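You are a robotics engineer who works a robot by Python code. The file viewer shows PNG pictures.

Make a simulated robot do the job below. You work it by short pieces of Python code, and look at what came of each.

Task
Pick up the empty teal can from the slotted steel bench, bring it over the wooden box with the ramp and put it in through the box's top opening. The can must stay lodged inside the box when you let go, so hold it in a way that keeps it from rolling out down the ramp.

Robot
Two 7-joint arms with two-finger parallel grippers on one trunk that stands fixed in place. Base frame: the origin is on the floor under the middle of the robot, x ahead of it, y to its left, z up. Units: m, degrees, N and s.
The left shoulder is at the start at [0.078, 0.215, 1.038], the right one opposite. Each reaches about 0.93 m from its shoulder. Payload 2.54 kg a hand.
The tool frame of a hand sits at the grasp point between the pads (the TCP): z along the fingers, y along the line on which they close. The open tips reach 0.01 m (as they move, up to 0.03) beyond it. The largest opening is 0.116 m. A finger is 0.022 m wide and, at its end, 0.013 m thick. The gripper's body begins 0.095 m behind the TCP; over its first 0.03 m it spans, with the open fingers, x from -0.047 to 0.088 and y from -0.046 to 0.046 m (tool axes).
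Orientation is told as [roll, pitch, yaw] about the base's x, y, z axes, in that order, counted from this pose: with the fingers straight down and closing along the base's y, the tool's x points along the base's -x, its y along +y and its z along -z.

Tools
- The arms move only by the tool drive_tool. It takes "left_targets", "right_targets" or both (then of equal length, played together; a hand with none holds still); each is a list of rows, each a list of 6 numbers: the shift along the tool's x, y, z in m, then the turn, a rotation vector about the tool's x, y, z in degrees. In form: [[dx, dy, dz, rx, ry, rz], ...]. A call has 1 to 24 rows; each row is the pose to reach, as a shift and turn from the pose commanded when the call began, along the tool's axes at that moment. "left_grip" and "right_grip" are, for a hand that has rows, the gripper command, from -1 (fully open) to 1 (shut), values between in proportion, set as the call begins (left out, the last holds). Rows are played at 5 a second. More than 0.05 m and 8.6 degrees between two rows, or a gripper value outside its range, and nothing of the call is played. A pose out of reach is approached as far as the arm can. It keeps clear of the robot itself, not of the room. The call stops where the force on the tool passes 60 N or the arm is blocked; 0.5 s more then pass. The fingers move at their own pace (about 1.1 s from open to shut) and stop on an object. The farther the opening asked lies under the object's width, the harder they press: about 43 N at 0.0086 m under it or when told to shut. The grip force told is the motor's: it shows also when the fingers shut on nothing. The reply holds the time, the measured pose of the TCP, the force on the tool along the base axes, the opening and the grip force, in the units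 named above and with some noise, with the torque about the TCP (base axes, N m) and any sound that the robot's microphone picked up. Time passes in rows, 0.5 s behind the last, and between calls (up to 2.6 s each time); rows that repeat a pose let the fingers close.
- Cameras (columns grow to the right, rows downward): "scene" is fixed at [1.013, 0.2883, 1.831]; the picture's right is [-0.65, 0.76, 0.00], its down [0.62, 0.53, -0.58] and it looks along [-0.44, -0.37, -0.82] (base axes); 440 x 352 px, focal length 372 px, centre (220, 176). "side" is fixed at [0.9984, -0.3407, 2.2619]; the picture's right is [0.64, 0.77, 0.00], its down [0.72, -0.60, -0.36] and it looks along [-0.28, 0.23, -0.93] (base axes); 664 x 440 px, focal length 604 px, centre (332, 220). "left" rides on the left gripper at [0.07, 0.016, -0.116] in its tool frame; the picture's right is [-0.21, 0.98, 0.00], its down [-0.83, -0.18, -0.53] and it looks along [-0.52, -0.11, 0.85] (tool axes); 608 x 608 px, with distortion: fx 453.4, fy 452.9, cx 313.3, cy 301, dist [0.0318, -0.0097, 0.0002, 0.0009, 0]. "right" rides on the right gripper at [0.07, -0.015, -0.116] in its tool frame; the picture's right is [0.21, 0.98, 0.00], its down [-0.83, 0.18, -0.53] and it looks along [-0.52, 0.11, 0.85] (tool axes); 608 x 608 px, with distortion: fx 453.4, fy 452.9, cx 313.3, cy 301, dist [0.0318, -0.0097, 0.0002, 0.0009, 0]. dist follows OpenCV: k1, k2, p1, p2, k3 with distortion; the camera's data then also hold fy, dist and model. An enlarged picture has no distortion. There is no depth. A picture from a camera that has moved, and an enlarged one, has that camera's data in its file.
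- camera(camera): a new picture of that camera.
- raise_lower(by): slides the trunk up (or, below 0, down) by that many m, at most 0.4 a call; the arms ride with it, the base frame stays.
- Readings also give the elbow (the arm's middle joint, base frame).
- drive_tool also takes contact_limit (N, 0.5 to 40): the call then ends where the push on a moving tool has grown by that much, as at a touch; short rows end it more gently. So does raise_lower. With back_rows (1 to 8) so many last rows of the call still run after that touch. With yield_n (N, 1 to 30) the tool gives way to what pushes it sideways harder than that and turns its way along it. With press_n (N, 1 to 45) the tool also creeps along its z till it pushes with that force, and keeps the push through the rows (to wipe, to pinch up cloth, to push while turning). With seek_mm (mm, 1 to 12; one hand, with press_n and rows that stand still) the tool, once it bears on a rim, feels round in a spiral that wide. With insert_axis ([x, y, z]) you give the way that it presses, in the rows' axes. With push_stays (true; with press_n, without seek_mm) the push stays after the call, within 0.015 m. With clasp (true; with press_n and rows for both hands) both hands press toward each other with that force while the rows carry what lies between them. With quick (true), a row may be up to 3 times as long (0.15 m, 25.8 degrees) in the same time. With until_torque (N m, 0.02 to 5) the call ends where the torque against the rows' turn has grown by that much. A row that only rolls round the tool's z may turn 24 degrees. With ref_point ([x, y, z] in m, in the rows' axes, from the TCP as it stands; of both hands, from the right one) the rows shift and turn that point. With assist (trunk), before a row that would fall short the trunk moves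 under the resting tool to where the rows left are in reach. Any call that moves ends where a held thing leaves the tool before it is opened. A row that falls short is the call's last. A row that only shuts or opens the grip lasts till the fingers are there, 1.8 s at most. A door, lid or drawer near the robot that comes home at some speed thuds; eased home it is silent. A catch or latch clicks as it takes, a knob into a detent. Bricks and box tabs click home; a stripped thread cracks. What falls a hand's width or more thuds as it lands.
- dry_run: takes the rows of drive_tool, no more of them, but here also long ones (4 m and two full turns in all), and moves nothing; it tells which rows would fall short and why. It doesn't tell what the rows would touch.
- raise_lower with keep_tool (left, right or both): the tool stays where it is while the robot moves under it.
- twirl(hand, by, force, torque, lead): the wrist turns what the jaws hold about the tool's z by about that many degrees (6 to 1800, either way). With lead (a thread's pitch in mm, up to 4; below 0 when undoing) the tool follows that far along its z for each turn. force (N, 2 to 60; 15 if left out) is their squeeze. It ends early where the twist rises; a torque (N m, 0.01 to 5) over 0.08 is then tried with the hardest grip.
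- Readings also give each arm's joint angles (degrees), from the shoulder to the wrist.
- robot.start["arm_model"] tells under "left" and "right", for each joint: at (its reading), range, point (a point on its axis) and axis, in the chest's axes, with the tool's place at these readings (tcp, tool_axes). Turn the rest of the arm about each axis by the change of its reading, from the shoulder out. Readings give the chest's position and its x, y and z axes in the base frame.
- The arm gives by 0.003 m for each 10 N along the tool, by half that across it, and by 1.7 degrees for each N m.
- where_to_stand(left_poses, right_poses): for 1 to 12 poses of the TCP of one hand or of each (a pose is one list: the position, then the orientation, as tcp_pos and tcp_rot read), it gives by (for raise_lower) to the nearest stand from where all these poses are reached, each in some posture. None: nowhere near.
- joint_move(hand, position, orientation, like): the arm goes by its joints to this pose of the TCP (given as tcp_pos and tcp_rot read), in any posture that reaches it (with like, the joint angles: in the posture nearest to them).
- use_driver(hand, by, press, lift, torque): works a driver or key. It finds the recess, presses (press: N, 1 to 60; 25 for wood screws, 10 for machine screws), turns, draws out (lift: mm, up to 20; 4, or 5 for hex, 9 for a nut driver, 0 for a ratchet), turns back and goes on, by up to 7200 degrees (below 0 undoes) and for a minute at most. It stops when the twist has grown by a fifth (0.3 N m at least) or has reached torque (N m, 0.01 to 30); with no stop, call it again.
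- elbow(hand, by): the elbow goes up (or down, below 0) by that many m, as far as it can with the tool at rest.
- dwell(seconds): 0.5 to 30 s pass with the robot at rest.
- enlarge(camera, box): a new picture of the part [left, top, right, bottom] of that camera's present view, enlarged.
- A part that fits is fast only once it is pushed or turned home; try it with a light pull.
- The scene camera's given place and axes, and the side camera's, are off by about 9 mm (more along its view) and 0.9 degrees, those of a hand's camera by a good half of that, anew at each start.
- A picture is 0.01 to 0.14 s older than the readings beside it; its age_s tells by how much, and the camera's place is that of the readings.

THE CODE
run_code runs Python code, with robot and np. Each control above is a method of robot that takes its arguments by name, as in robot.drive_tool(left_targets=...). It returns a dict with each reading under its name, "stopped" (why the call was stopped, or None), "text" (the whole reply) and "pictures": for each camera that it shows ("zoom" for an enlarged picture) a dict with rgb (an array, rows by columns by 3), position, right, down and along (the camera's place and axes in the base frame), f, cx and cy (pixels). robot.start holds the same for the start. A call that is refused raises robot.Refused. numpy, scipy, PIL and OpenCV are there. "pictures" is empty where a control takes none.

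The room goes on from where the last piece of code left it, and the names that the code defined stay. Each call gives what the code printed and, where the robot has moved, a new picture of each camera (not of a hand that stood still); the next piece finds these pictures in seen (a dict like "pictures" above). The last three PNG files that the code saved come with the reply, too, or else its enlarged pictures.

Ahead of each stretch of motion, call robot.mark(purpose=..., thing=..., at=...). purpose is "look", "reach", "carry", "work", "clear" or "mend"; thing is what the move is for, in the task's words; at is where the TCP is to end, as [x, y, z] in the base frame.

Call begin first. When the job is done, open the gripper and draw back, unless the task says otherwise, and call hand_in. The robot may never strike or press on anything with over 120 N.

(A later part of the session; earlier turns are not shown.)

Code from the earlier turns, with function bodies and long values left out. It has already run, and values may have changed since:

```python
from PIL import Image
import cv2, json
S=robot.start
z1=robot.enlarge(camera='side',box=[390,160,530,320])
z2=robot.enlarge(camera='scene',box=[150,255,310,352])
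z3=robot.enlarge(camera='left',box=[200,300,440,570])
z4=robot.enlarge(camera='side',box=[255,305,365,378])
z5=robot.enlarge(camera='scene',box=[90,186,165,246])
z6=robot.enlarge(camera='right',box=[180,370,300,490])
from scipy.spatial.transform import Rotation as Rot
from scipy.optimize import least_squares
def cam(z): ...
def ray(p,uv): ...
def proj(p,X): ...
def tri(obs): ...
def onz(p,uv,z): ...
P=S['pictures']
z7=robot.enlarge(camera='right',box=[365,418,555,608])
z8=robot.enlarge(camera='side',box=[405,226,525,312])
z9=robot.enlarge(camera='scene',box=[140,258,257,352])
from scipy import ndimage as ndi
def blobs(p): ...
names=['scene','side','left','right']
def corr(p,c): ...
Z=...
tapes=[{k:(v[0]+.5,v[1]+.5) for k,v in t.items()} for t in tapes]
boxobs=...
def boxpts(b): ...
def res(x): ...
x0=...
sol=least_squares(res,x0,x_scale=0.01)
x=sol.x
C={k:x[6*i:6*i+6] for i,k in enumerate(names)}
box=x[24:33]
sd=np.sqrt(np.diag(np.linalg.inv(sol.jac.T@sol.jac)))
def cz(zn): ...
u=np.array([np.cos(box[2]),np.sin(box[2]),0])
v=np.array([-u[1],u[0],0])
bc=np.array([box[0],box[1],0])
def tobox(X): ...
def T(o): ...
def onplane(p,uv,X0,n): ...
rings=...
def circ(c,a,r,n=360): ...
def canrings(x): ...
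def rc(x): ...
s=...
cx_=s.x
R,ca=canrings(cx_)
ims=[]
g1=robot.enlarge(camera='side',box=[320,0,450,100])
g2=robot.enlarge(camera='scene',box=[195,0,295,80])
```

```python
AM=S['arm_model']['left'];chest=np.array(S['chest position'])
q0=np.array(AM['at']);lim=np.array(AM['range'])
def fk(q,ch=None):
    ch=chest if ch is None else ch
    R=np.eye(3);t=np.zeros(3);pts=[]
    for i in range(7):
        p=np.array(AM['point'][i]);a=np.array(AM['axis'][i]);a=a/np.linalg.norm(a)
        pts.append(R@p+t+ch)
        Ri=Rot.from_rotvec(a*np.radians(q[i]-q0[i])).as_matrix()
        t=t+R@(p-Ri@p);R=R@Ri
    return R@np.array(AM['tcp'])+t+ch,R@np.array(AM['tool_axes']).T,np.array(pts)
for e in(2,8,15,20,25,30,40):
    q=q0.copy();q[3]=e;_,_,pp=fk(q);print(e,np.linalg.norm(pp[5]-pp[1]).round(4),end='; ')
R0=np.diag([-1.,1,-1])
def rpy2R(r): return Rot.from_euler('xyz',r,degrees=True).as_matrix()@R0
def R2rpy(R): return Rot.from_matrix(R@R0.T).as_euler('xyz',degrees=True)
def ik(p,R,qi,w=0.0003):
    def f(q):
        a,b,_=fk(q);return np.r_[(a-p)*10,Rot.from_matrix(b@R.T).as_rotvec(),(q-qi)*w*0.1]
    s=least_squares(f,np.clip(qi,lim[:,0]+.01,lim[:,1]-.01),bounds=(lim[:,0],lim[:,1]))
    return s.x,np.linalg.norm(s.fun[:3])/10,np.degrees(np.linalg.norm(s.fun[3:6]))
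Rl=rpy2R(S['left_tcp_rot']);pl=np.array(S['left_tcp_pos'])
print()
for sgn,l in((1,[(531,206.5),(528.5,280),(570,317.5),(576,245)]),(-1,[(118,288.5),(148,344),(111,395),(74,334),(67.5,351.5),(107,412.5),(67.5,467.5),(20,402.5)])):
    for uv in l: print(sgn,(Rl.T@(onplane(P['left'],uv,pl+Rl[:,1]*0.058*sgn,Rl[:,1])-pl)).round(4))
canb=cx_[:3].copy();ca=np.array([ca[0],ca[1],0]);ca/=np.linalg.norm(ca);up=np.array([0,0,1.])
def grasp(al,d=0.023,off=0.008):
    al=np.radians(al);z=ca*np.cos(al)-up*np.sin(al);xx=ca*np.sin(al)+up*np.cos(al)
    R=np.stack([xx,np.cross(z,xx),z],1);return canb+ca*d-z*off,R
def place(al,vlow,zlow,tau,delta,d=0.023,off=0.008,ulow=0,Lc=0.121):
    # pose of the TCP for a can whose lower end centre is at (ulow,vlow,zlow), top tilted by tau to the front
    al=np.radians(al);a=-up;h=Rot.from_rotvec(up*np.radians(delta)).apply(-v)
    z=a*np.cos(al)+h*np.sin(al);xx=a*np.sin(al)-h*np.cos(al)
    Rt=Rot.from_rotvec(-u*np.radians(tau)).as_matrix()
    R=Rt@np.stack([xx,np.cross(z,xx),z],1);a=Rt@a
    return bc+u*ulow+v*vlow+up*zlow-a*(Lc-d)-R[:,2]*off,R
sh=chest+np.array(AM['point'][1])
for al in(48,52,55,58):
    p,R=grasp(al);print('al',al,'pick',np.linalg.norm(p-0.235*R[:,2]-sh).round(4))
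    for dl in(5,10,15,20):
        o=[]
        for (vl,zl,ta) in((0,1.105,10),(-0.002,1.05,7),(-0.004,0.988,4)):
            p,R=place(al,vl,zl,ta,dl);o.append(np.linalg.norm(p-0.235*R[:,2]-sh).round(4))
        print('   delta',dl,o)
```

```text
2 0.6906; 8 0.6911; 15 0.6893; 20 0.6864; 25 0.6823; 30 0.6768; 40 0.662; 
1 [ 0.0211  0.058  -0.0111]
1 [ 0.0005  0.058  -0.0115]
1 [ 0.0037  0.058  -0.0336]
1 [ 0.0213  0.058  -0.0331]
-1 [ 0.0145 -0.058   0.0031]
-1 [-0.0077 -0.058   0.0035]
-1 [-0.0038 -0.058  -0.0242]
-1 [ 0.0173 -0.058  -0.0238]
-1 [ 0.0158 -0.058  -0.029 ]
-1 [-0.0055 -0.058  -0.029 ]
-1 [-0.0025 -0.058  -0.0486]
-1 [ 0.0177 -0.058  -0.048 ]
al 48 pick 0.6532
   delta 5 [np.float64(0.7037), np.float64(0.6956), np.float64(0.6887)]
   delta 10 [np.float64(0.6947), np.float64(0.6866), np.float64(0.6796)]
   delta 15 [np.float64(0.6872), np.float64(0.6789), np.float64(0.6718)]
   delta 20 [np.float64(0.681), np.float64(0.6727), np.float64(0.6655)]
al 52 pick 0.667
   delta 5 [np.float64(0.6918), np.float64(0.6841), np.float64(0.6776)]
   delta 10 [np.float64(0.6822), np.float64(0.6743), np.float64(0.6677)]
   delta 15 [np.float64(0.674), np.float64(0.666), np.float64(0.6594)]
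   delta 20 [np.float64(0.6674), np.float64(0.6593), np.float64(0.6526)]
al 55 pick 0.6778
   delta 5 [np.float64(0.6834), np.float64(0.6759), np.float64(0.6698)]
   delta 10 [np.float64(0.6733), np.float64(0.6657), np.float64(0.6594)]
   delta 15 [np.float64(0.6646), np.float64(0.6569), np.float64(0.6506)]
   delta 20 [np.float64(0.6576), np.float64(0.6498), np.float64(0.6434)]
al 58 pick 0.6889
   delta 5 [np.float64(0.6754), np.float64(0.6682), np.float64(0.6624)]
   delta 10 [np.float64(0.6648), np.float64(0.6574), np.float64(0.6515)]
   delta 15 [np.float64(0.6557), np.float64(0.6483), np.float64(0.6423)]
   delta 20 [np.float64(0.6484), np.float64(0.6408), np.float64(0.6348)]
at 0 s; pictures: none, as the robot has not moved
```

```python
from scipy.spatial.transform import Slerp
AL=53
cmd_p,cmd_R=pl.copy(),Rl.copy()
def rows(poses,p0=None,Rr=None):
    p0=cmd_p if p0 is None else p0;Rr=cmd_R if Rr is None else Rr
    return [np.r_[Rr.T@(p-p0),np.degrees(Rot.from_matrix(Rr.T@R).as_rotvec())].round(5).tolist() for p,R in poses]
def steps(poses,p0=None,Rr=None):
    pp=[(cmd_p if p0 is None else p0,cmd_R if Rr is None else Rr)]+list(poses)
    return max(np.linalg.norm(a[0]-b[0]) for a,b in zip(pp,pp[1:])).round(4),max(np.degrees(Rot.from_matrix(a[1].T@b[1]).magnitude()) for a,b in zip(pp,pp[1:])).round(2)
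def ease(n,k0=3,k1=3):
    w=np.ones(n)
    for i in range(k0): w[i]=(i+1)/(k0+1)
    for i in range(k1): w[-1-i]=min(w[-1-i],(i+1)/(k1+1))
    s=np.cumsum(w);return s/s[-1]
def sl(Ra,Rb,t): return Slerp([0,1],Rot.from_matrix([Ra,Rb]))(np.clip(t,0,1)).as_matrix()
def swing(Ra,Rb,ts,tt,sign=None):
    # tool z swings by the shortest way (ts), with a roll about z (tt)
    ax=np.cross(Ra[:,2],Rb[:,2]);an=np.arctan2(np.linalg.norm(ax),Ra[:,2]@Rb[:,2]);ax=ax/np.linalg.norm(ax)
    ro=Rot.from_matrix((Rot.from_rotvec(ax*an).as_matrix()@Ra).T@Rb).as_rotvec()[2]
    if sign is not None and ro*sign<0: ro+=sign*2*np.pi
    return Rot.from_rotvec(ax*an*ts).as_matrix()@Ra@Rot.from_rotvec([0,0,ro*tt]).as_matrix()
def bez(Ps,t):
    Ps=[np.array(p) for p in Ps]
    while len(Ps)>1: Ps=[a*(1-t)+b*t for a,b in zip(Ps,Ps[1:])]
    return Ps[0]
pg,Rg=grasp(AL);pre=pg-Rg[:,2]*0.075
path1=[(bez([pl,pre-Rg[:,2]*0.17,pre],t),swing(Rl,Rg,t,t)) for t in ease(22)]
print(pg,R2rpy(Rg),pre,steps(path1))
q=q0.copy()
for p,R in path1+[(pg,Rg)]:
    q,e1,e2=ik(p,R,q);print(p.round(3),q.round(0),round(e1,4),fk(q)[2][3].round(2),fk(q)[2][5].round(2))
qg=q.copy()
print(robot.dry_run(left_targets=rows(path1+[(pg,Rg)]))['text'])
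pa,Ra=place(AL,-0.002,1.105,8,14);pf,Rf=place(AL,-0.004,0.988,4,12)
path2=[(bez([pg,pg+up*0.2+v*0.08,pa-u*0.15+v*0.05+up*0.02,pa],t),swing(Rg,Ra,t,t,-1)) for t in np.linspace(0,1,13)[1:]]
for p,R in path2+[(pf,Rf)]:
    q,e1,e2=ik(p,R,q);print(p.round(3),q.round(0),round(e1,4),fk(q)[2][3].round(2),fk(q)[2][5].round(2))
print(robot.dry_run(left_targets=rows(path1[3::3]+[(pg,Rg)]+path2+[(pf,Rf)]))['text'])
```

```text
[ 0.75970889 -0.20864558  0.93887244] [1.27222187e-14 3.70000000e+01 1.35432856e+02] [ 0.72755263 -0.17697155  0.9987701 ] (np.float64(0.0335), np.float64(7.39))
[0.53  0.172 1.264] [ 154.   12. -139.   49.  -28.  114. -156.] 0.0 [0.25 0.28 1.34] [0.53 0.17 1.5 ]
[0.536 0.157 1.257] [ 153.   11. -139.   49.  -27.  112. -152.] 0.0 [0.25 0.27 1.34] [0.53 0.16 1.49]
[0.546 0.136 1.246] [ 153.   10. -140.   50.  -25.  109. -145.] 0.0 [0.25 0.26 1.34] [0.54 0.14 1.48]
[0.559 0.108 1.232] [ 152.    8. -140.   51.  -23.  105. -136.] 0.0 [0.26 0.25 1.34] [0.54 0.12 1.47]
[0.572 0.082 1.218] [ 151.    6. -141.   52.  -21.  100. -128.] 0.0 [0.26 0.24 1.34] [0.55 0.1  1.45]
[0.584 0.056 1.204] [ 150.    4. -142.   52.  -19.   96. -120.] 0.0 [0.27 0.22 1.33] [0.56 0.08 1.44]
[0.596 0.032 1.19 ] [ 149.    2. -143.   52.  -17.   92. -112.] 0.0 [0.27 0.21 1.33] [0.56 0.06 1.42]
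[0.608 0.01  1.176] [ 148.   -0. -143.   52.  -15.   88. -105.] 0.0 [0.28 0.2  1.33] [0.57 0.05 1.41]
[ 0.619 -0.012  1.162] [ 147.   -2. -144.   52.  -13.   84.  -97.] 0.0 [0.28 0.19 1.32] [0.58 0.03 1.39]
[ 0.63  -0.033  1.148] [ 146.   -4. -145.   52.  -11.   80.  -90.] 0.0 [0.29 0.18 1.32] [0.58 0.01 1.37]
[ 0.641 -0.052  1.134] [ 145.   -6. -146.   52.  -10.   77.  -82.] 0.0 [0.29 0.17 1.31] [0.59 0.   1.36]
[ 0.651 -0.07   1.12 ] [ 143.   -8. -147.   52.   -8.   73.  -75.] 0.0 [0.3  0.16 1.3 ] [ 0.59 -0.01  1.34]
[ 0.661 -0.087  1.106] [ 142.   -9. -147.   52.   -8.   69.  -68.] 0.0 [0.31 0.15 1.3 ] [ 0.6  -0.02  1.32]
[ 0.671 -0.103  1.091] [ 140.  -10. -147.   52.   -8.   66.  -60.] 0.0 [0.31 0.14 1.29] [ 0.6  -0.03  1.31]
[ 0.681 -0.118  1.077] [ 138.  -11. -147.   51.   -8.   62.  -53.] 0.0 [0.32 0.14 1.28] [ 0.61 -0.04  1.29]
[ 0.69  -0.131  1.063] [ 137.  -12. -147.   51.   -8.   58.  -45.] 0.0 [0.32 0.13 1.27] [ 0.61 -0.05  1.27]
[ 0.699 -0.143  1.049] [ 135.  -13. -147.   51.   -8.   55.  -38.] 0.0 [0.33 0.13 1.27] [ 0.61 -0.06  1.25]
[ 0.707 -0.154  1.034] [ 133.  -14. -147.   51.   -8.   51.  -31.] 0.0 [0.34 0.12 1.26] [ 0.62 -0.07  1.23]
[ 0.716 -0.164  1.02 ] [ 132.  -14. -147.   51.   -9.   48.  -24.] 0.0 [0.34 0.12 1.25] [ 0.62 -0.07  1.21]
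[ 0.722 -0.171  1.009] [ 130.  -15. -147.   51.   -9.   45.  -18.] 0.0 [0.35 0.12 1.24] [ 0.62 -0.08  1.2 ]
[ 0.726 -0.175  1.002] [ 129.  -15. -147.   51.   -9.   43.  -15.] 0.0 [0.35 0.11 1.24] [ 0.63 -0.08  1.19]
[ 0.728 -0.177  0.999] [ 129.  -15. -147.   52.   -9.   42.  -13.] 0.0 [0.35 0.11 1.24] [ 0.63 -0.08  1.19]
[ 0.76  -0.209  0.939] [ 115.  -20. -147.   35.  -14.   45.  -12.] 0.0 [0.38 0.08 1.16] [ 0.66 -0.11  1.13]
every row is in reach
[ 0.747 -0.192  0.987] [ 124.  -17. -147.   45.  -12.   41.    4.] 0.0 [0.36 0.1  1.21] [ 0.64 -0.09  1.17]
[ 0.739 -0.17   1.029] [ 131.  -14. -147.   52.   -9.   40.   19.] 0.0 [0.34 0.12 1.25] [ 0.62 -0.07  1.21]
[ 0.734 -0.145  1.068] [ 136.  -10. -147.   57.   -8.   39.   34.] 0.0 [0.33 0.14 1.27] [ 0.61 -0.04  1.24]
[ 0.732 -0.117  1.101] [ 140.   -7. -147.   60.   -8.   38.   48.] 0.0 [0.31 0.16 1.29] [ 0.6  -0.01  1.27]
[ 0.735 -0.086  1.13 ] [ 143.   -3. -147.   62.   -8.   38.   62.] 0.0 [0.3  0.19 1.3 ] [0.6  0.02 1.29]
[ 0.742 -0.055  1.155] [ 144.    1. -147.   62.   -9.   39.   76.] 0.0 [0.3  0.21 1.31] [0.6  0.05 1.31]
[ 0.753 -0.023  1.175] [ 144.    4. -147.   61.  -10.   39.   89.] 0.0 [0.3  0.23 1.31] [0.61 0.08 1.32]
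[0.768 0.009 1.19 ] [ 143.    7. -147.   59.  -10.   40.  102.] 0.0 [0.3  0.25 1.31] [0.62 0.12 1.33]
[0.788 0.039 1.201] [ 141.    9. -147.   55.   -9.   41.  115.] 0.0 [0.31 0.26 1.3 ] [0.63 0.15 1.34]
[0.811 0.066 1.207] [ 138.   10. -147.   49.   -8.   42.  127.] 0.0 [0.32 0.26 1.28] [0.65 0.17 1.34]
[0.84  0.09  1.209] [ 133.   10. -147.   41.   -6.   44.  138.] 0.0 [0.34 0.26 1.26] [0.67 0.2  1.33]
[0.873 0.111 1.206] [ 125.    7. -147.   26.   -2.   49.  149.] 0.0 [0.37 0.25 1.22] [0.7  0.22 1.32]
[0.879 0.105 1.09 ] [ 122.   11. -147.   40.   -3.   38.  144.] 0.0 [0.38 0.27 1.21] [0.71 0.21 1.22]
left hand would fall short: row 11 (row 11: joint 4 at its end (1 is at the shoulder); short by 0.039 m and 287.0 degrees; another posture of the arm reaches the last pose; with assist the robot looks for a place from which the rows are in reach)
at 0 s; pictures: scene, side
```

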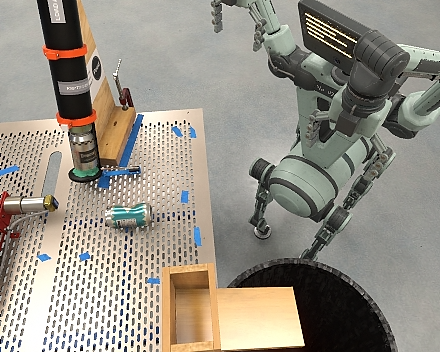

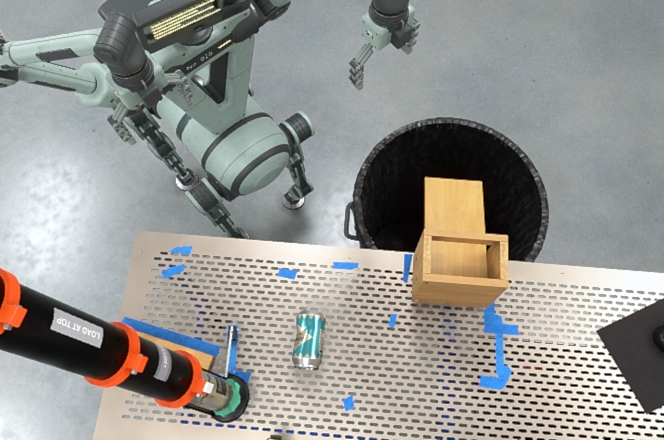

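```python
def unwrap(rs):
    out=[];prev=np.zeros(3)
    for r in rs:
        w=np.array(r[3:]);n=np.linalg.norm(w)
        if n>1:
            w2=w*(n-360)/n
            if np.linalg.norm(w2-prev)<np.linalg.norm(w-prev): w=w2
        prev=w;out.append(list(r[:3])+w.tolist())
    return out
print(robot.dry_run(left_targets=unwrap(rows(path1[3::3]+[(pg,Rg)]+path2+[(pf,Rf)])))['text'])
print(robot.where_to_stand(left_poses=[list(p)+list(R2rpy(R)) for p,R in[(pg,Rg),(pa,Ra),(pf,Rf)]])['text'])
```

```text
every row is in reach
by: None
at 0 s; pictures: scene, side
```

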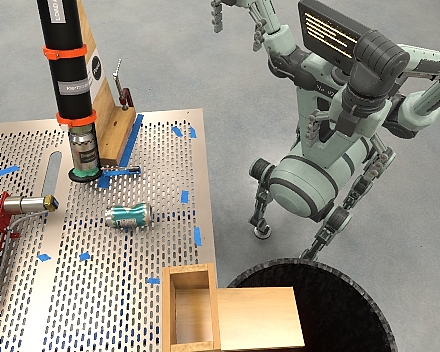

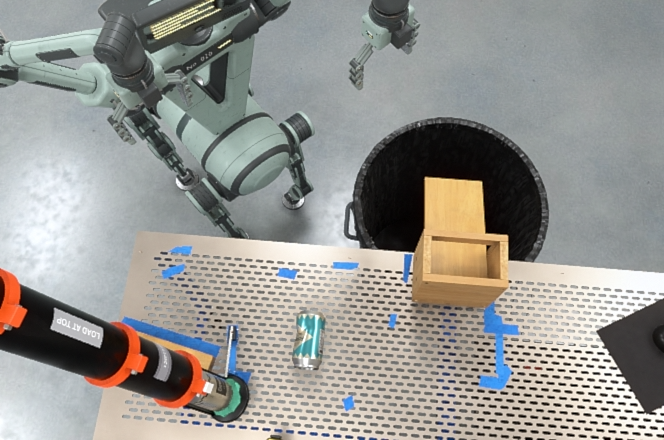

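```python
for n,(p,R) in dict(start=(pl,Rl),pre=(pre,Rg),g=(pg,Rg),a=(pa,Ra),a2=place(AL,-0.002,1.105,9,18),f=(pf,Rf)).items():
    print(n,R2rpy(R).round(1),robot.where_to_stand(left_poses=[list(p)+list(R2rpy(R))])['text'])
for dx in(0.008,0.015):
    e=np.array([dx,0,0])
    print(dx,robot.dry_run(left_targets=unwrap(rows([(p+e,R) for p,R in path1[3::3]+[(pg,Rg)]+path2+[(pf,Rf)]])))['text'])
```

```text
start [-0.1  0.   0. ] by: 0.0
pre [  0.   37.  135.4] by: 0.0
g [  0.   37.  135.4] by: None
a [ -3.9 -60.7 -27.4] by: None
a2 [ -5.8 -61.4 -21.8] by: None
f [ -1.5 -56.9 -31.5] by: None
0.008 every row is in reach
0.015 left hand would fall short: row 20 (row 20: joint 4 at its end (1 is at the shoulder); short by 0.004 m and 1.0 degrees; another posture of the arm reaches the last pose; with assist the robot looks for a place from which the rows are in reach)
at 0 s; pictures: scene, side
```

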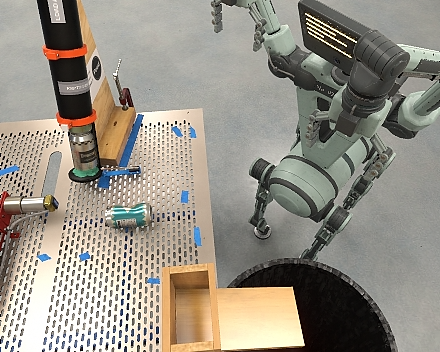

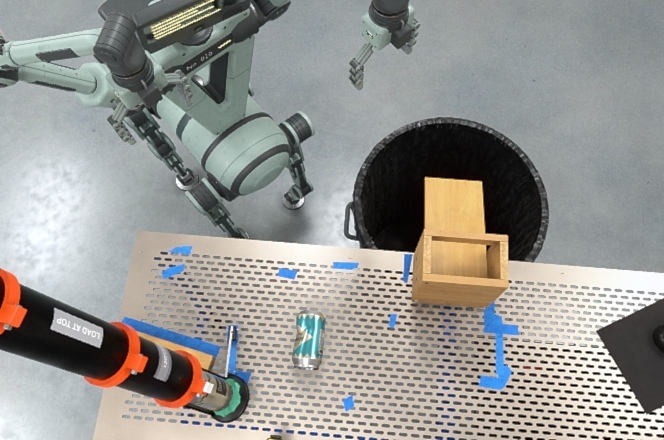

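```python
def go(poses,**kw):
    global cmd_p,cmd_R,last
    last=robot.drive_tool(left_targets=unwrap(rows(poses)),**kw)
    if last['stopped'] is None: cmd_p,cmd_R=poses[-1][0].copy(),poses[-1][1].copy()
    else: cmd_p,cmd_R=np.array(last['left_tcp_pos']),rpy2R(last['left_tcp_rot'])
    print('\n'.join(l for l in last['text'].splitlines() if not l.startswith('right')))
    print('cmd',cmd_p.round(4),R2rpy(cmd_R).round(1),last['stopped'])
    return last
robot.mark(purpose='reach',thing='empty teal can',at=pg.round(4).tolist())
r1=go(path1)
```

```text
time: 4.8
left_tcp_pos: [0.727, -0.1768, 0.9975]
left_tcp_rot: [-0.1, 36.9, 135.1]
left_contact_force: [0.2, 0.1, 0.2]
left_ft_torque: [-0.02, 0.01, 0.01]
left_width: 0.1159
left_gripper_force: 0.1
left_joint angles: [121.7, -7.3, -126.5, 51.7, -40.9, 46.3, 0.6]
left_elbow: [0.378, 0.1555, 1.2087]
left joints allow a turn about the tool's z of: [180.0, -180.0]
trunk travel left (down, up): [-0.274, 0.015]
chest position: [0.0485, -0.0005, 1.0377]
chest axes: [[1.0, 0.0, 0.0001], [0.0, 1.0, -0.0001], [-0.0001, 0.0001, 1.0]]
cmd [ 0.7276 -0.177   0.9988] [  0.   37.  135.4] None
at 5 s; pictures: scene, left, side
```

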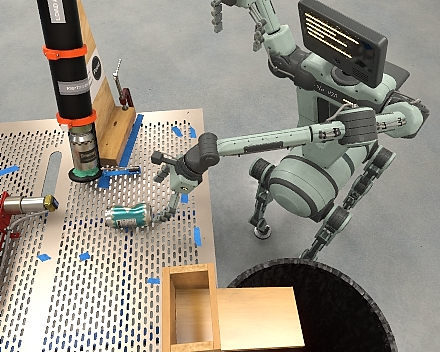

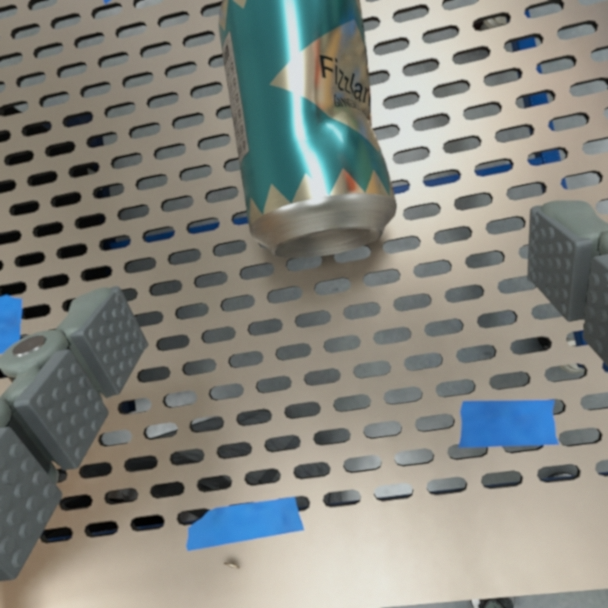

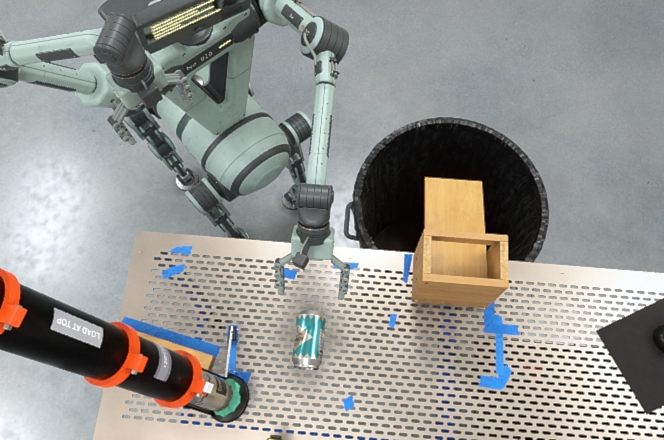

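```python
L1=seen['left'];p1=np.array(r1['left_tcp_pos']);R1=rpy2R(r1['left_tcp_rot'])
print(blobs(L1))
h1=robot.enlarge(camera='left',box=[170,0,450,280])
h2=robot.enlarge(camera='side',box=[255,240,375,320])
h3=robot.enlarge(camera='scene',box=[120,150,220,230])
R,_=canrings(cx_)
im=cam(h1)['rgb'].copy()
for k in R: cv2.polylines(im,[proj(cam(h1),R[k]).astype(np.int32)],True,(255,0,0),1)
Image.fromarray(np.hstack([cam(h1)['rgb'],im])).save('h1.png')
def drawtips(p,pp,RR,w=0.058,zt=0.01):
    im=p['rgb'].copy()
    for s in(1,-1):
        X=np.array([[.011,s*w,zt-.06],[.011,s*w,zt],[-.011,s*w,zt],[-.011,s*w,zt-.06]])@RR.T+pp
        cv2.polylines(im,[proj(p,X).astype(np.int32)],False,(255,0,0),1)
    return im
Image.fromarray(drawtips(corr(cam(h2),C['side']),p1,R1)).save('h2.png')
Image.fromarray(drawtips(corr(cam(h3),C['scene']),p1,R1)).resize((880,704),Image.LANCZOS).save('h3.png')
```

```text
[(np.float64(9.167322834645669), np.float64(321.1397637795276), 1016), (np.float64(507.30475959203494), np.float64(423.4290917921321), 4118), (np.float64(244.15954570037857), np.float64(522.6157382368848), 3698)]
at 5 s; pictures: h1.png, h2.png, h3.png
```

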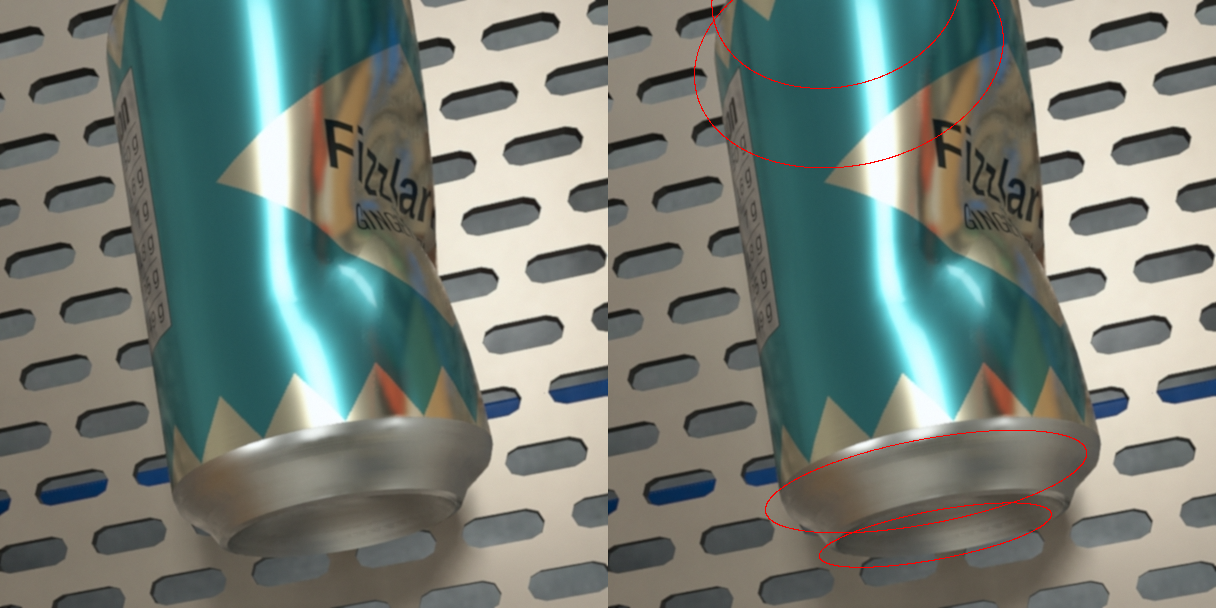

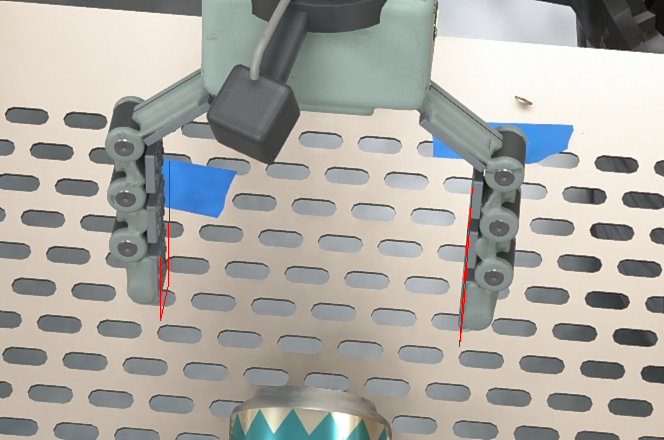

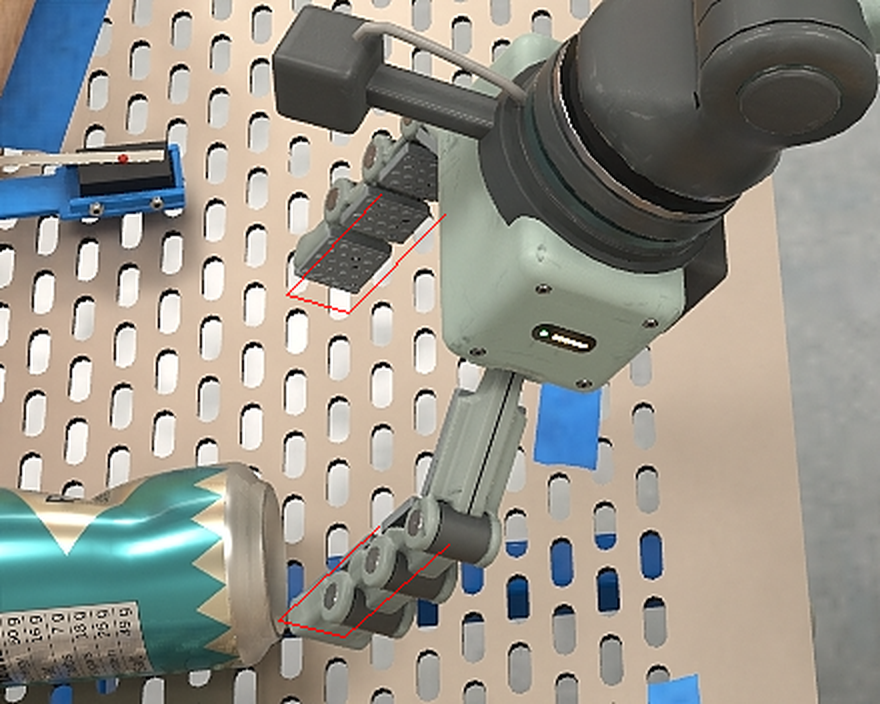

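```python
Z.update({'h1':('left',cam(h1)),'L1':('left',L1),'h2':('side',cam(h2)),'h3':('scene',cam(h3)),'g1':('side',cam(g1)),'g2':('scene',cam(g2))})
def corr2(p,c):
    q=dict(p);M=np.stack([p['right'],p['down'],p['along']],1);q['position']=np.array(p['position'])+M@c[:3]
    M=M@Rot.from_rotvec(c[3:6]).as_matrix();q['right'],q['down'],q['along']=M.T
    return q
tapes[2]['L1']=(507.8,423.9);tapes[3]['L1']=(244.7,523.1)
rings['lb']['h1']=[(173,490),(205,463),(263,438),(347,421),(420,418),(477,424),(492,445)]
rings['stand']['h1']=[(228,543),(280,515),(350,498),(420,493),(458,503),(430,530),(350,551),(270,557)]
tipobs=[('h3',p1,R1,1,1,(149,137)),('h3',p1,R1,1,-1,(180,146.5)),('h2',p1,R1,1,1,(158,303)),('h2',p1,R1,-1,1,(462,329)),
('L1',p1,R1,1,1,(531,206.5)),('L1',p1,R1,1,-1,(528.5,280)),('L1',p1,R1,-1,1,(118,288.5)),('L1',p1,R1,-1,-1,(148,344)),
('g2',pl,Rl,-1,-1,(98,146)),('g2',pl,Rl,-1,1,(121,130)),('g1',pl,Rl,1,-1,(435,240)),('g1',pl,Rl,-1,-1,(234,387))]
dia={'z4':(349,194),'z5':(221,159),'z6':(307,395),'h1':(217,181)}
def segd(q,uv):
    a=q[:-1];d=q[1:]-a;t=np.clip(((uv-a)*d).sum(1)/((d*d).sum(1)+1e-12),0,1);e=a+d*t[:,None]-uv;n=np.linalg.norm(e,axis=1);i=n.argmin()
    return n[i]*np.sign(d[i,0]*e[i,1]-d[i,1]*e[i,0])
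def res2(x):
    C={k:x[6*i:6*i+6] for i,k in enumerate(names)};b=x[24:33];Tt=x[33:47].reshape(-1,2);cn=x[47:58];tp=x[58:61];dd=x[61:64];r=[]
    Q={zn:corr2(p,C[c]) for zn,(c,p) in Z.items()}
    def sg(zn,X,px,mm):
        p=Q[zn];return np.hypot(px*p['f']/P[Z[zn][0]]['f'],mm*1e-3*p['f']/np.linalg.norm(X-p['position']))
    def add(zn,X,uv,px,mm=0.4): r.extend((proj(Q[zn],X)[0]-uv)/sg(zn,np.array(X),px,mm))
    bp=boxpts(b)
    for k,o in boxobs.items():
        for zn,uv in o.items(): add(zn,bp[k],uv,0.35)
    for t,o in zip(Tt,tapes):
        for zn,uv in o.items(): add(zn,[t[0],t[1],b[4]],uv,0.7,1)
    for zn,uv in dia.items(): add(zn,dd,uv,0.3)
    for zn,pp,RR,sy,sx,uv in tipobs: add(zn,pp+RR@[sx*tp[0],sy*tp[1],tp[2]],uv,0.5,0.9)
    R,_=canrings(cn)
    for k,o in rings.items():
        for zn,l in o.items():
            q=proj(Q[zn],R[k][::10]);q=np.vstack([q,q[:1]])
            for uv in l: r.append(segd(q,np.array(uv))/sg(zn,R[k][0],0.4,0.7))
    r.append((cn[2]-cn[7]-b[4])/0.0007)
    for k in names:
        s=1 if k in('scene','side') else 0.55
        r+=list(C[k][:3]/(np.array([.004,.004,.008])*s))+list(C[k][3:]/np.radians(0.52*s))
    return np.array(r)
x2=np.r_[np.zeros(24),x[24:],cx_,0.011,0.058,0.003,0.795,-0.23,0.963]
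for i,k in enumerate(names):
    M=np.stack([P[k]['right'],P[k]['down'],P[k]['along']],1);x2[6*i:6*i+3]=M.T@C[k][:3];x2[6*i+3:6*i+6]=M.T@C[k][3:]
x2[12:15]=0
sol2=least_squares(res2,x2,x_scale=0.01,loss='soft_l1',f_scale=1.5,max_nfev=40)
x2=sol2.x;C2={k:x2[6*i:6*i+6] for i,k in enumerate(names)}
print(np.sqrt(np.mean(sol2.fun**2)),np.abs(sol2.fun).max())
for k in names: print(k,(C2[k][:3]*1000).round(1),np.degrees(C2[k][3:]).round(2))
print('box',x2[24:33].round(4),np.degrees(x2[26]));print('can',x2[47:58].round(4),np.degrees(x2[50:52]));print('tips',x2[58:61].round(4))
```

```text
19.48759758834799 165.65195808045692
scene [13.4  6.  -3.6] [ 0.49 -0.91  1.72]
side [0.8 1.2 2.5] [-0.28 -0.19  0.33]
left [-1.8  3.   6.3] [ 0.62 -0.11 -0.51]
right [ 0.6 -0.2 -9.4] [-0.21 -0.43  0.49]
box [0.8906 0.0988 0.7846 1.0814 0.8971 0.1715 0.1099 0.1402 0.0802] 44.95236072986345
can [ 0.7472 -0.1967  0.9299 -0.7844  0.0025  0.024   0.0109  0.0329  0.1038
  0.1201  0.0273] [-44.94073769   0.14062869]
tips [0.0109 0.0594 0.0041]
at 5 s; pictures: none, as the robot has not moved
```

```python
pr=np.array(S['right_tcp_pos']);Rr_=rpy2R(S['right_tcp_rot'])
tipobs=[(o[0],pr,Rr_)+o[3:] if o[0]=='g2' else o for o in tipobs]
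sol2=least_squares(res2,x2,x_scale=0.01,loss='soft_l1',f_scale=1.5,max_nfev=60)
x2=sol2.x;C2={k:x2[6*i:6*i+6] for i,k in enumerate(names)}
print(np.sqrt(np.mean(sol2.fun**2)),np.abs(sol2.fun).max(),sol2.status)
for k in names: print(k,(C2[k][:3]*1000).round(1),np.degrees(C2[k][3:]).round(2))
print('box',x2[24:33].round(4),np.degrees(x2[26]));print('can',x2[47:58].round(4),np.degrees(x2[50:52]));print('tips',x2[58:61].round(4))
```

```text
0.7395369470574913 6.286425571865859 2
scene [  1.1   2.  -11.6] [ 0.34 -0.36  0.73]
side [1.2 2.6 1.8] [-0.39 -0.23  0.2 ]
left [-1.9 -0.  10.3] [ 0.43 -0.16 -0.59]
right [-0.9 -0.7 -6.8] [-0.12 -0.5   0.39]
box [0.8924 0.0981 0.7881 1.0771 0.8923 0.1722 0.1104 0.1408 0.0808] 45.154196428156425
can [ 0.7496 -0.1984  0.9253 -0.7808 -0.002   0.024   0.011   0.0331  0.1044
  0.1212  0.0272] [-44.73397352  -0.11411725]
tips [0.0108 0.0593 0.0094]
at 5 s; pictures: none, as the robot has not moved
```

```python
box=x2[24:33].copy();cx_=x2[47:58].copy()
u=np.array([np.cos(box[2]),np.sin(box[2]),0]);v=np.array([-u[1],u[0],0]);bc=np.array([box[0],box[1],0])
canb=cx_[:3].copy();ca=np.array([np.cos(cx_[3]),np.sin(cx_[3]),0])
def cz(zn): return corr2(Z[zn][1],C2[Z[zn][0]])
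D,OFF=0.022,0.013
pg,Rg=grasp(AL,D,OFF)
def gv(w): return 1-2*w/0.116
pth=[(cmd_p+(pg-cmd_p)*t,sl(cmd_R,Rg,t)) for t in ease(7,1,3)]
dr=robot.dry_run(left_targets=rows(pth))['text'];print(dr,pg)
if dr.startswith('every'):
    robot.mark(purpose='reach',thing='empty teal can',at=pg.round(4).tolist())
    go(pth,left_grip=gv(0.088))
    print(last['left_width'])
    if last['stopped'] is None and abs(last['left_width']-0.088)<0.002:
        r2=go([(pg,Rg)]*2,left_grip=gv(0.063))
```

```text
every row is in reach [ 0.759626   -0.20841856  0.9356598 ]
time: 6.6
left_tcp_pos: [0.7595, -0.208, 0.9341]
left_tcp_rot: [-0.1, 36.9, 135.2]
left_contact_force: [0.0, 0.1, 0.3]
left_ft_torque: [0.04, -0.02, 0.01]
left_width: 0.0881
left_gripper_force: 0.0
left_joint angles: [108.0, -14.5, -120.5, 34.6, -50.0, 49.3, -2.5]
left_elbow: [0.4002, 0.1105, 1.1331]
left joints allow a turn about the tool's z of: [170.0, -180.0]
trunk travel left (down, up): [-0.274, 0.015]
chest position: [0.0487, -0.0005, 1.0379]
chest axes: [[1.0, 0.0, -0.0001], [0.0, 1.0, 0.0001], [0.0001, -0.0001, 1.0]]
cmd [ 0.7596 -0.2084  0.9357] [ -0.   37.  135.3] None
0.0881
time: 7.5
left_tcp_pos: [0.7595, -0.2079, 0.9345]
left_tcp_rot: [-0.1, 37.1, 135.2]
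left_contact_force: [0.7, 1.0, 0.5]
left_mean force: [-0.1, -0.09, 0.38]
left_ft_torque: [-0.01, 0.0, 0.0]
left_width: 0.0642
left_gripper_force: 3.9
left_joint angles: [108.0, -14.4, -120.5, 34.6, -50.0, 49.3, -2.5]
left_elbow: [0.4002, 0.1105, 1.1331]
left joints allow a turn about the tool's z of: [170.0, -180.0]
trunk travel left (down, up): [-0.274, 0.015]
chest position: [0.0486, -0.0005, 1.0379]
chest axes: [[1.0, 0.0, 0.0], [0.0, 1.0, 0.0], [0.0, 0.0, 1.0]]
cmd [ 0.7596 -0.2084  0.9357] [  0.   37.  135.3] None
at 8 s; pictures: scene, left, side
```

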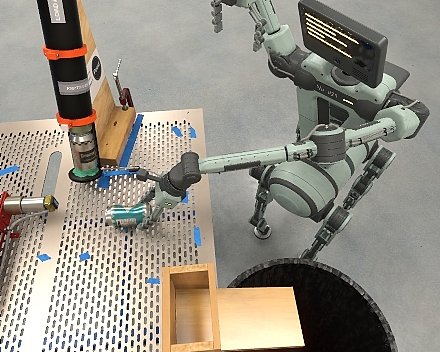

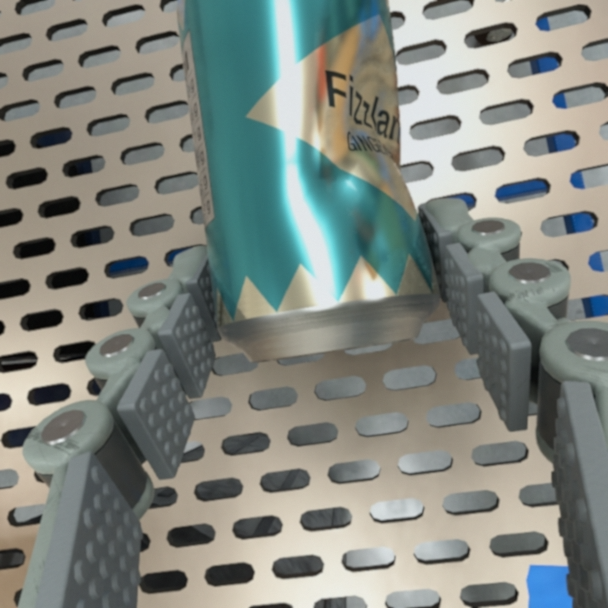

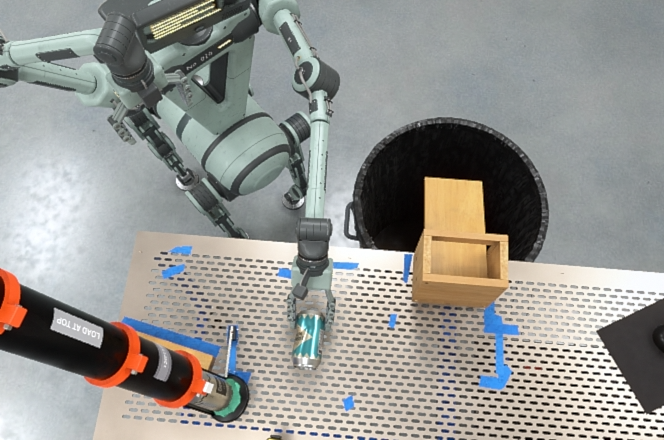

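```python
L2=seen['left']
r3=go([(pg,Rg)],left_grip=gv(0.0599))
k1=robot.enlarge(camera='side',box=[255,290,375,375])
k2=robot.enlarge(camera='scene',box=[95,175,185,245])
k3=robot.camera(camera='left')
Image.fromarray(cam(k1)['rgb']).save('k1.png')
Image.fromarray(cam(k2)['rgb']).resize((880,704),Image.LANCZOS).save('k2.png')
```

```text
time: 8.3
left_tcp_pos: [0.7596, -0.2078, 0.9346]
left_tcp_rot: [-0.1, 37.1, 135.2]
left_contact_force: [0.1, -0.4, 0.9]
left_mean force: [-0.14, -0.05, -0.03]
left_ft_torque: [-0.01, 0.0, 0.0]
left_width: 0.0637
left_gripper_force: 13.0
left_joint angles: [108.0, -14.4, -120.5, 34.7, -50.0, 49.3, -2.5]
left_elbow: [0.4002, 0.1105, 1.1331]
left joints allow a turn about the tool's z of: [170.0, -180.0]
trunk travel left (down, up): [-0.274, 0.015]
chest position: [0.0486, -0.0005, 1.0379]
chest axes: [[1.0, 0.0, 0.0], [0.0, 1.0, 0.0], [0.0, 0.0, 1.0]]
cmd [ 0.7596 -0.2084  0.9357] [  0.   37.  135.3] None
at 8 s; pictures: scene, side, k1.png, k2.png
```

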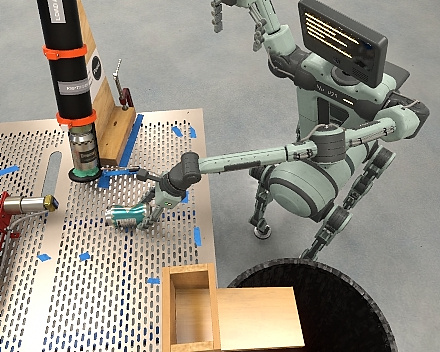

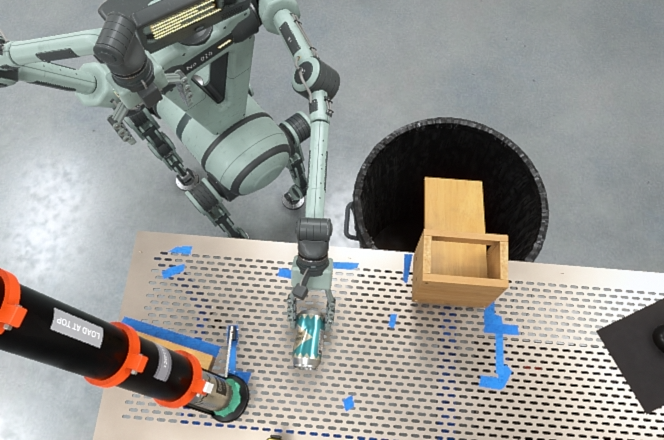

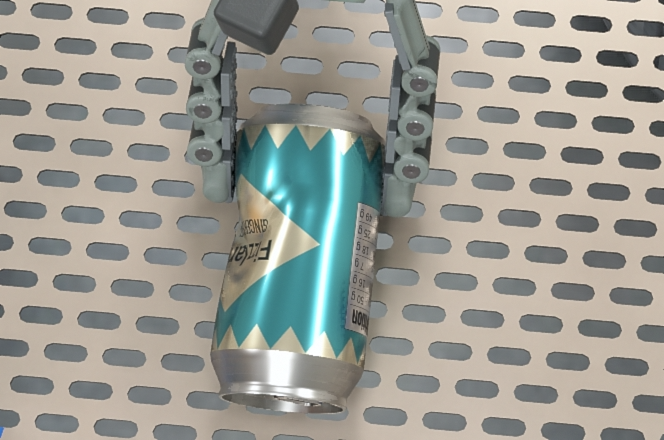

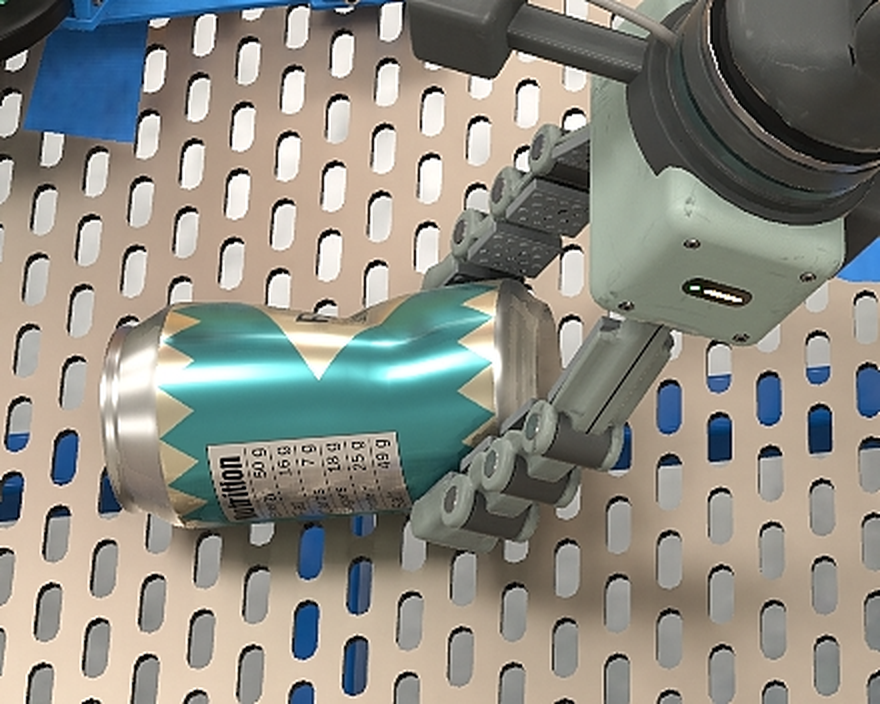

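```python
L3=k3['pictures']['left'];p3=np.array(r3['left_tcp_pos']);R3=rpy2R(r3['left_tcp_rot'])
Z.update({'k1':('side',cam(k1)),'k2':('scene',cam(k2)),'L3':('left',L3)})
prof={'stand':(0,cx_[5]),'lb':(cx_[6],cx_[7]),'lt':(cx_[8],cx_[7]),'rim':(cx_[9],cx_[10])}
def half(l): return [(a/2,b/2) for a,b in l]
def fitcan(obs,c0,a0):
    e1=np.cross(a0,[0.3,0.5,0.8]);e1/=np.linalg.norm(e1);e2=np.cross(a0,e1)
    def un(x):
        a=a0+e1*x[3]+e2*x[4];return c0+x[:3],a/np.linalg.norm(a)
    def f(x):
        c,a=un(x);r=[]
        for k,o in obs.items():
            for zn,l in o.items():
                p=cz(zn);q=proj(p,circ(c+a*prof[k][0],a,prof[k][1],120))
                r+=[segd(q,np.array(uv))/p['f']*np.linalg.norm(c-p['position'])*1000 for uv in l]
        return np.array(r)
    s=least_squares(f,np.zeros(5),x_scale=0.01,loss='soft_l1');print('rms mm',np.sqrt(np.mean(s.fun**2)).round(2));return un(s.x)
obs={'lb':{'k1':[(243,128),(280,123),(320,127),(360,135),(384,146)],'k2':half([(497,284),(495,340),(496,400)]),'L3':[(220,326),(278,313),(340,302),(396,295),(432,294)]},
'lt':{'k1':[(211,349),(250,348),(300,352),(340,360),(363,368)],'k2':half([(170,305),(158,370),(162,450),(180,524)])},
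'rim':{'k1':[(220,395),(347,408),(310,413),(260,408)],'k2':half([(118,322),(101,380),(105,440),(122,503)])}}
c3,a3=fitcan(obs,canb,ca)
ct,at=R3.T@(c3-p3),R3.T@a3
print(c3.round(4),a3.round(3),'tool',ct.round(4),at.round(3),'nominal',(Rg.T@(canb-pg)).round(4),(Rg.T@ca).round(3))
print('bar bottom',T({'z7':(330,377),'z3':(197,277)}))
print('rampL',T({'z1':(237,47),'z2':(392,173),'left':(385,234)}))
rp=[tobox(onplane(cz('z7'),uv,bc-u*0.0685,u)) for uv in[(294,219),(400,155),(515,86)]]+[tobox(onplane(cz('z9'),uv,bc-u*0.0685,u)) for uv in[(134,116),(200,115),(290,114),(439,112)]]+[T({'z1':(237,47),'z2':(392,173),'left':(385,234)})[1]]
rp=np.array(rp);print(rp.round(4));rk=np.polyfit(rp[:,1],rp[:,2],1);print(rk,np.degrees(np.arctan(rk[0])))
Lc=cx_[9];ZT=box[3]
def place2(vlow,zlow,tau,delta,ulow=0):
    # TCP pose from the measured can-in-hand pose
    zt=np.array([0,0,1.]);ht=zt-at*(at@zt);ht/=np.linalg.norm(ht)
    A=np.stack([at,ht,np.cross(at,ht)],1)
    h=Rot.from_rotvec(up*np.radians(delta)).apply(-v);B=Rot.from_rotvec(-u*np.radians(tau)).as_matrix()@np.stack([-up,h,np.cross(-up,h)],1)
    R=B@A.T
    return bc+u*ulow+v*vlow+up*zlow-R@(ct+at*Lc),R
def canpts():
    ss=np.r_[0,np.linspace(cx_[6],cx_[8],25),Lc-0.006,Lc];rr=np.r_[cx_[5],np.full(25,cx_[7]),cx_[10],cx_[10]]
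    return np.vstack([circ(ct+at*s,at,r,48) for s,r in zip(ss,rr)])
def grid(xs,ys,zs): return np.array(np.meshgrid(xs,ys,zs)).reshape(3,-1).T
def handpts(w):
    f=np.vstack([grid([-.011,0,.011],[w/2,w/2+.013,-w/2,-w/2-.013],np.linspace(0.012,0.03,6)),grid([-.0125,0,.0125],[w/2,w/2+.019,-w/2,-w/2-.019],np.linspace(-0.095,0.012,40))])
    b=np.vstack([grid(np.linspace(-.047,.095,12),np.linspace(-.05,.05,7),np.linspace(-.15,-.095,5)),grid([-.045,0,.045],[-.045,0,.045],np.linspace(-.28,-.15,6))])
    return np.vstack([f,b])
def clear(X):
    B=np.stack([(X-bc)@u,(X-bc)@v,X[:,2]],1);l,w,L,W=box[7]/2,box[8]/2,box[5]/2,box[6]/2;o={}
    for k,(lo,hi) in dict(back=([-L,-W,box[4]],[L,-w,ZT]),bar=([-L,w,ZT-.03],[L,W,ZT]),sl=([-L,-W,box[4]],[-l,W,ZT]),sr=([l,-W,box[4]],[L,W,ZT])).items():
        d=np.maximum(np.array(lo)-B,B-np.array(hi));o[k]=np.min(np.linalg.norm(np.maximum(d,0),axis=1)+np.minimum(d.max(1),0))
    m=(abs(B[:,0])<0.07)&(B[:,1]>-w)&(B[:,1]<0.25)
    o['ramp']=np.min(B[m,2]-np.polyval(rk,B[m,1])) if m.any() else 1
    o['bench']=B[:,2].min()-box[4]
    return {k:int(round(a*1000)) for k,a in o.items()}
def show(poses,w=0.064):
    for p,R in poses: print(tobox(p).round(3),'reach',np.linalg.norm(p-0.235*R[:,2]-sh).round(3),'can',list(clear(canpts()@R.T+p).values()),'hand',list(clear(handpts(w)@R.T+p).values()))
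pa,Ra=place2(0.002,ZT+0.022,9,17,ulow=-0.004)
ts=ease(24,2,2)
path2=[(bez([pg,pg+up*0.2+v*0.04,pa-u*0.17+v*0.04+up*0.03,pa],t),swing(Rg,Ra,t,t,-1)) for t in ts]
print(steps(path2));show(path2)
print(robot.dry_run(left_targets=unwrap(rows(path2)))['text'])
```

```text
rms mm 0.5
[ 0.7489 -0.199   0.9252] [ 0.702 -0.712  0.004] tool [-0.0167  0.0013 -0.0008] [0.8   0.012 0.6  ] nominal [-0.0176 -0.     -0.0002] [ 0.799 -0.     0.602]
bar bottom (array([0.7934, 0.0764, 1.047 ]), array([-0.0852,  0.0549,  1.047 ]), [0.2, 0.2])
rampL (array([0.6692, 0.2237, 0.9206]), array([-0.0684,  0.2469,  0.9206]), [1.1, 0.6, 0.8])
[[-0.0685  0.0553  0.9638]
 [-0.0685  0.1107  0.9522]
 [-0.0685  0.1694  0.94  ]
 [-0.0685 -0.0381  0.9856]
 [-0.0685  0.0021  0.9761]
 [-0.0685  0.0584  0.9621]
 [-0.0685  0.1556  0.9386]
 [-0.0684  0.2469  0.9206]]
[-0.22695794  0.97642662] -12.78711498912394
(np.float64(0.0265), np.float64(8.91))
[-0.311 -0.12   0.945] reach 0.668 can [203, 270, 203, 355, 1000, 10] hand [174, 181, 174, 330, 1000, 21]
[-0.31  -0.116  0.962] reach 0.664 can [201, 260, 201, 355, 1000, 28] hand [169, 184, 169, 324, 1000, 36]
[-0.308 -0.109  0.988] reach 0.658 can [198, 246, 198, 350, 1000, 53] hand [159, 183, 159, 310, 1000, 58]
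[-0.304 -0.1    1.012] reach 0.652 can [190, 234, 190, 336, 1000, 78] hand [146, 178, 146, 296, 1000, 78]
[-0.298 -0.091  1.034] reach 0.646 can [175, 222, 175, 317, 1000, 101] hand [137, 168, 137, 285, 1000, 98]
[-0.292 -0.081  1.056] reach 0.641 can [155, 210, 155, 299, 1000, 120] hand [133, 154, 133, 276, 1000, 116]
[-0.283 -0.071  1.076] reach 0.636 can [134, 194, 134, 279, 1000, 138] hand [132, 141, 130, 268, 1000, 134]
[-0.274 -0.06   1.095] reach 0.631 can [112, 174, 112, 259, 1000, 153] hand [137, 131, 127, 261, 1000, 150]
[-0.263 -0.049  1.112] reach 0.627 can [90, 151, 90, 240, 1000, 166] hand [147, 126, 126, 255, 1000, 166]
[-0.251 -0.039  1.128] reach 0.623 can [71, 129, 71, 224, 1000, 177] hand [143, 124, 124, 250, 1000, 182]
[-0.238 -0.028  1.143] reach 0.621 can [59, 109, 59, 210, 1000, 187] hand [138, 124, 124, 246, 1000, 196]
[-0.223 -0.017  1.156] reach 0.618 can [50, 90, 50, 198, 1000, 193] hand [133, 128, 128, 245, 1000, 210]
[-0.208 -0.008  1.168] reach 0.617 can [47, 72, 43, 185, 1000, 198] hand [129, 131, 124, 244, 1000, 221]
[-0.192  0.002  1.178] reach 0.617 can [42, 56, 36, 173, 1000, 202] hand [125, 123, 118, 241, 1000, 231]
[-0.174  0.01   1.187] reach 0.618 can [37, 43, 31, 160, 1000, 204] hand [121, 116, 112, 234, 1000, 240]
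[-0.156  0.018  1.194] reach 0.619 can [36, 34, 26, 146, 152, 206] hand [118, 110, 107, 222, 292, 249]
[-0.137  0.024  1.2  ] reach 0.622 can [40, 29, 23, 133, 139, 207] hand [116, 105, 102, 205, 278, 258]
[-0.117  0.029  1.205] reach 0.627 can [44, 27, 23, 119, 132, 207] hand [114, 101, 99, 188, 229, 265]
[-0.097  0.032  1.208] reach 0.632 can [46, 25, 23, 106, 127, 208] hand [112, 99, 96, 171, 223, 272]
[-0.075  0.034  1.209] reach 0.639 can [45, 24, 24, 93, 127, 207] hand [110, 100, 96, 154, 222, 276]
[-0.054  0.034  1.209] reach 0.647 can [42, 23, 28, 79, 126, 207] hand [110, 103, 98, 137, 219, 275]
[-0.031  0.031  1.207] reach 0.657 can [37, 22, 35, 66, 124, 206] hand [111, 109, 103, 121, 204, 275]
[-0.016  0.029  1.205] reach 0.665 can [33, 21, 42, 57, 122, 204] hand [111, 105, 106, 110, 205, 274]
[-0.008  0.027  1.204] reach 0.669 can [31, 21, 45, 52, 121, 203] hand [111, 102, 108, 105, 205, 270]
every row is in reach
at 8 s; pictures: scene, side
```

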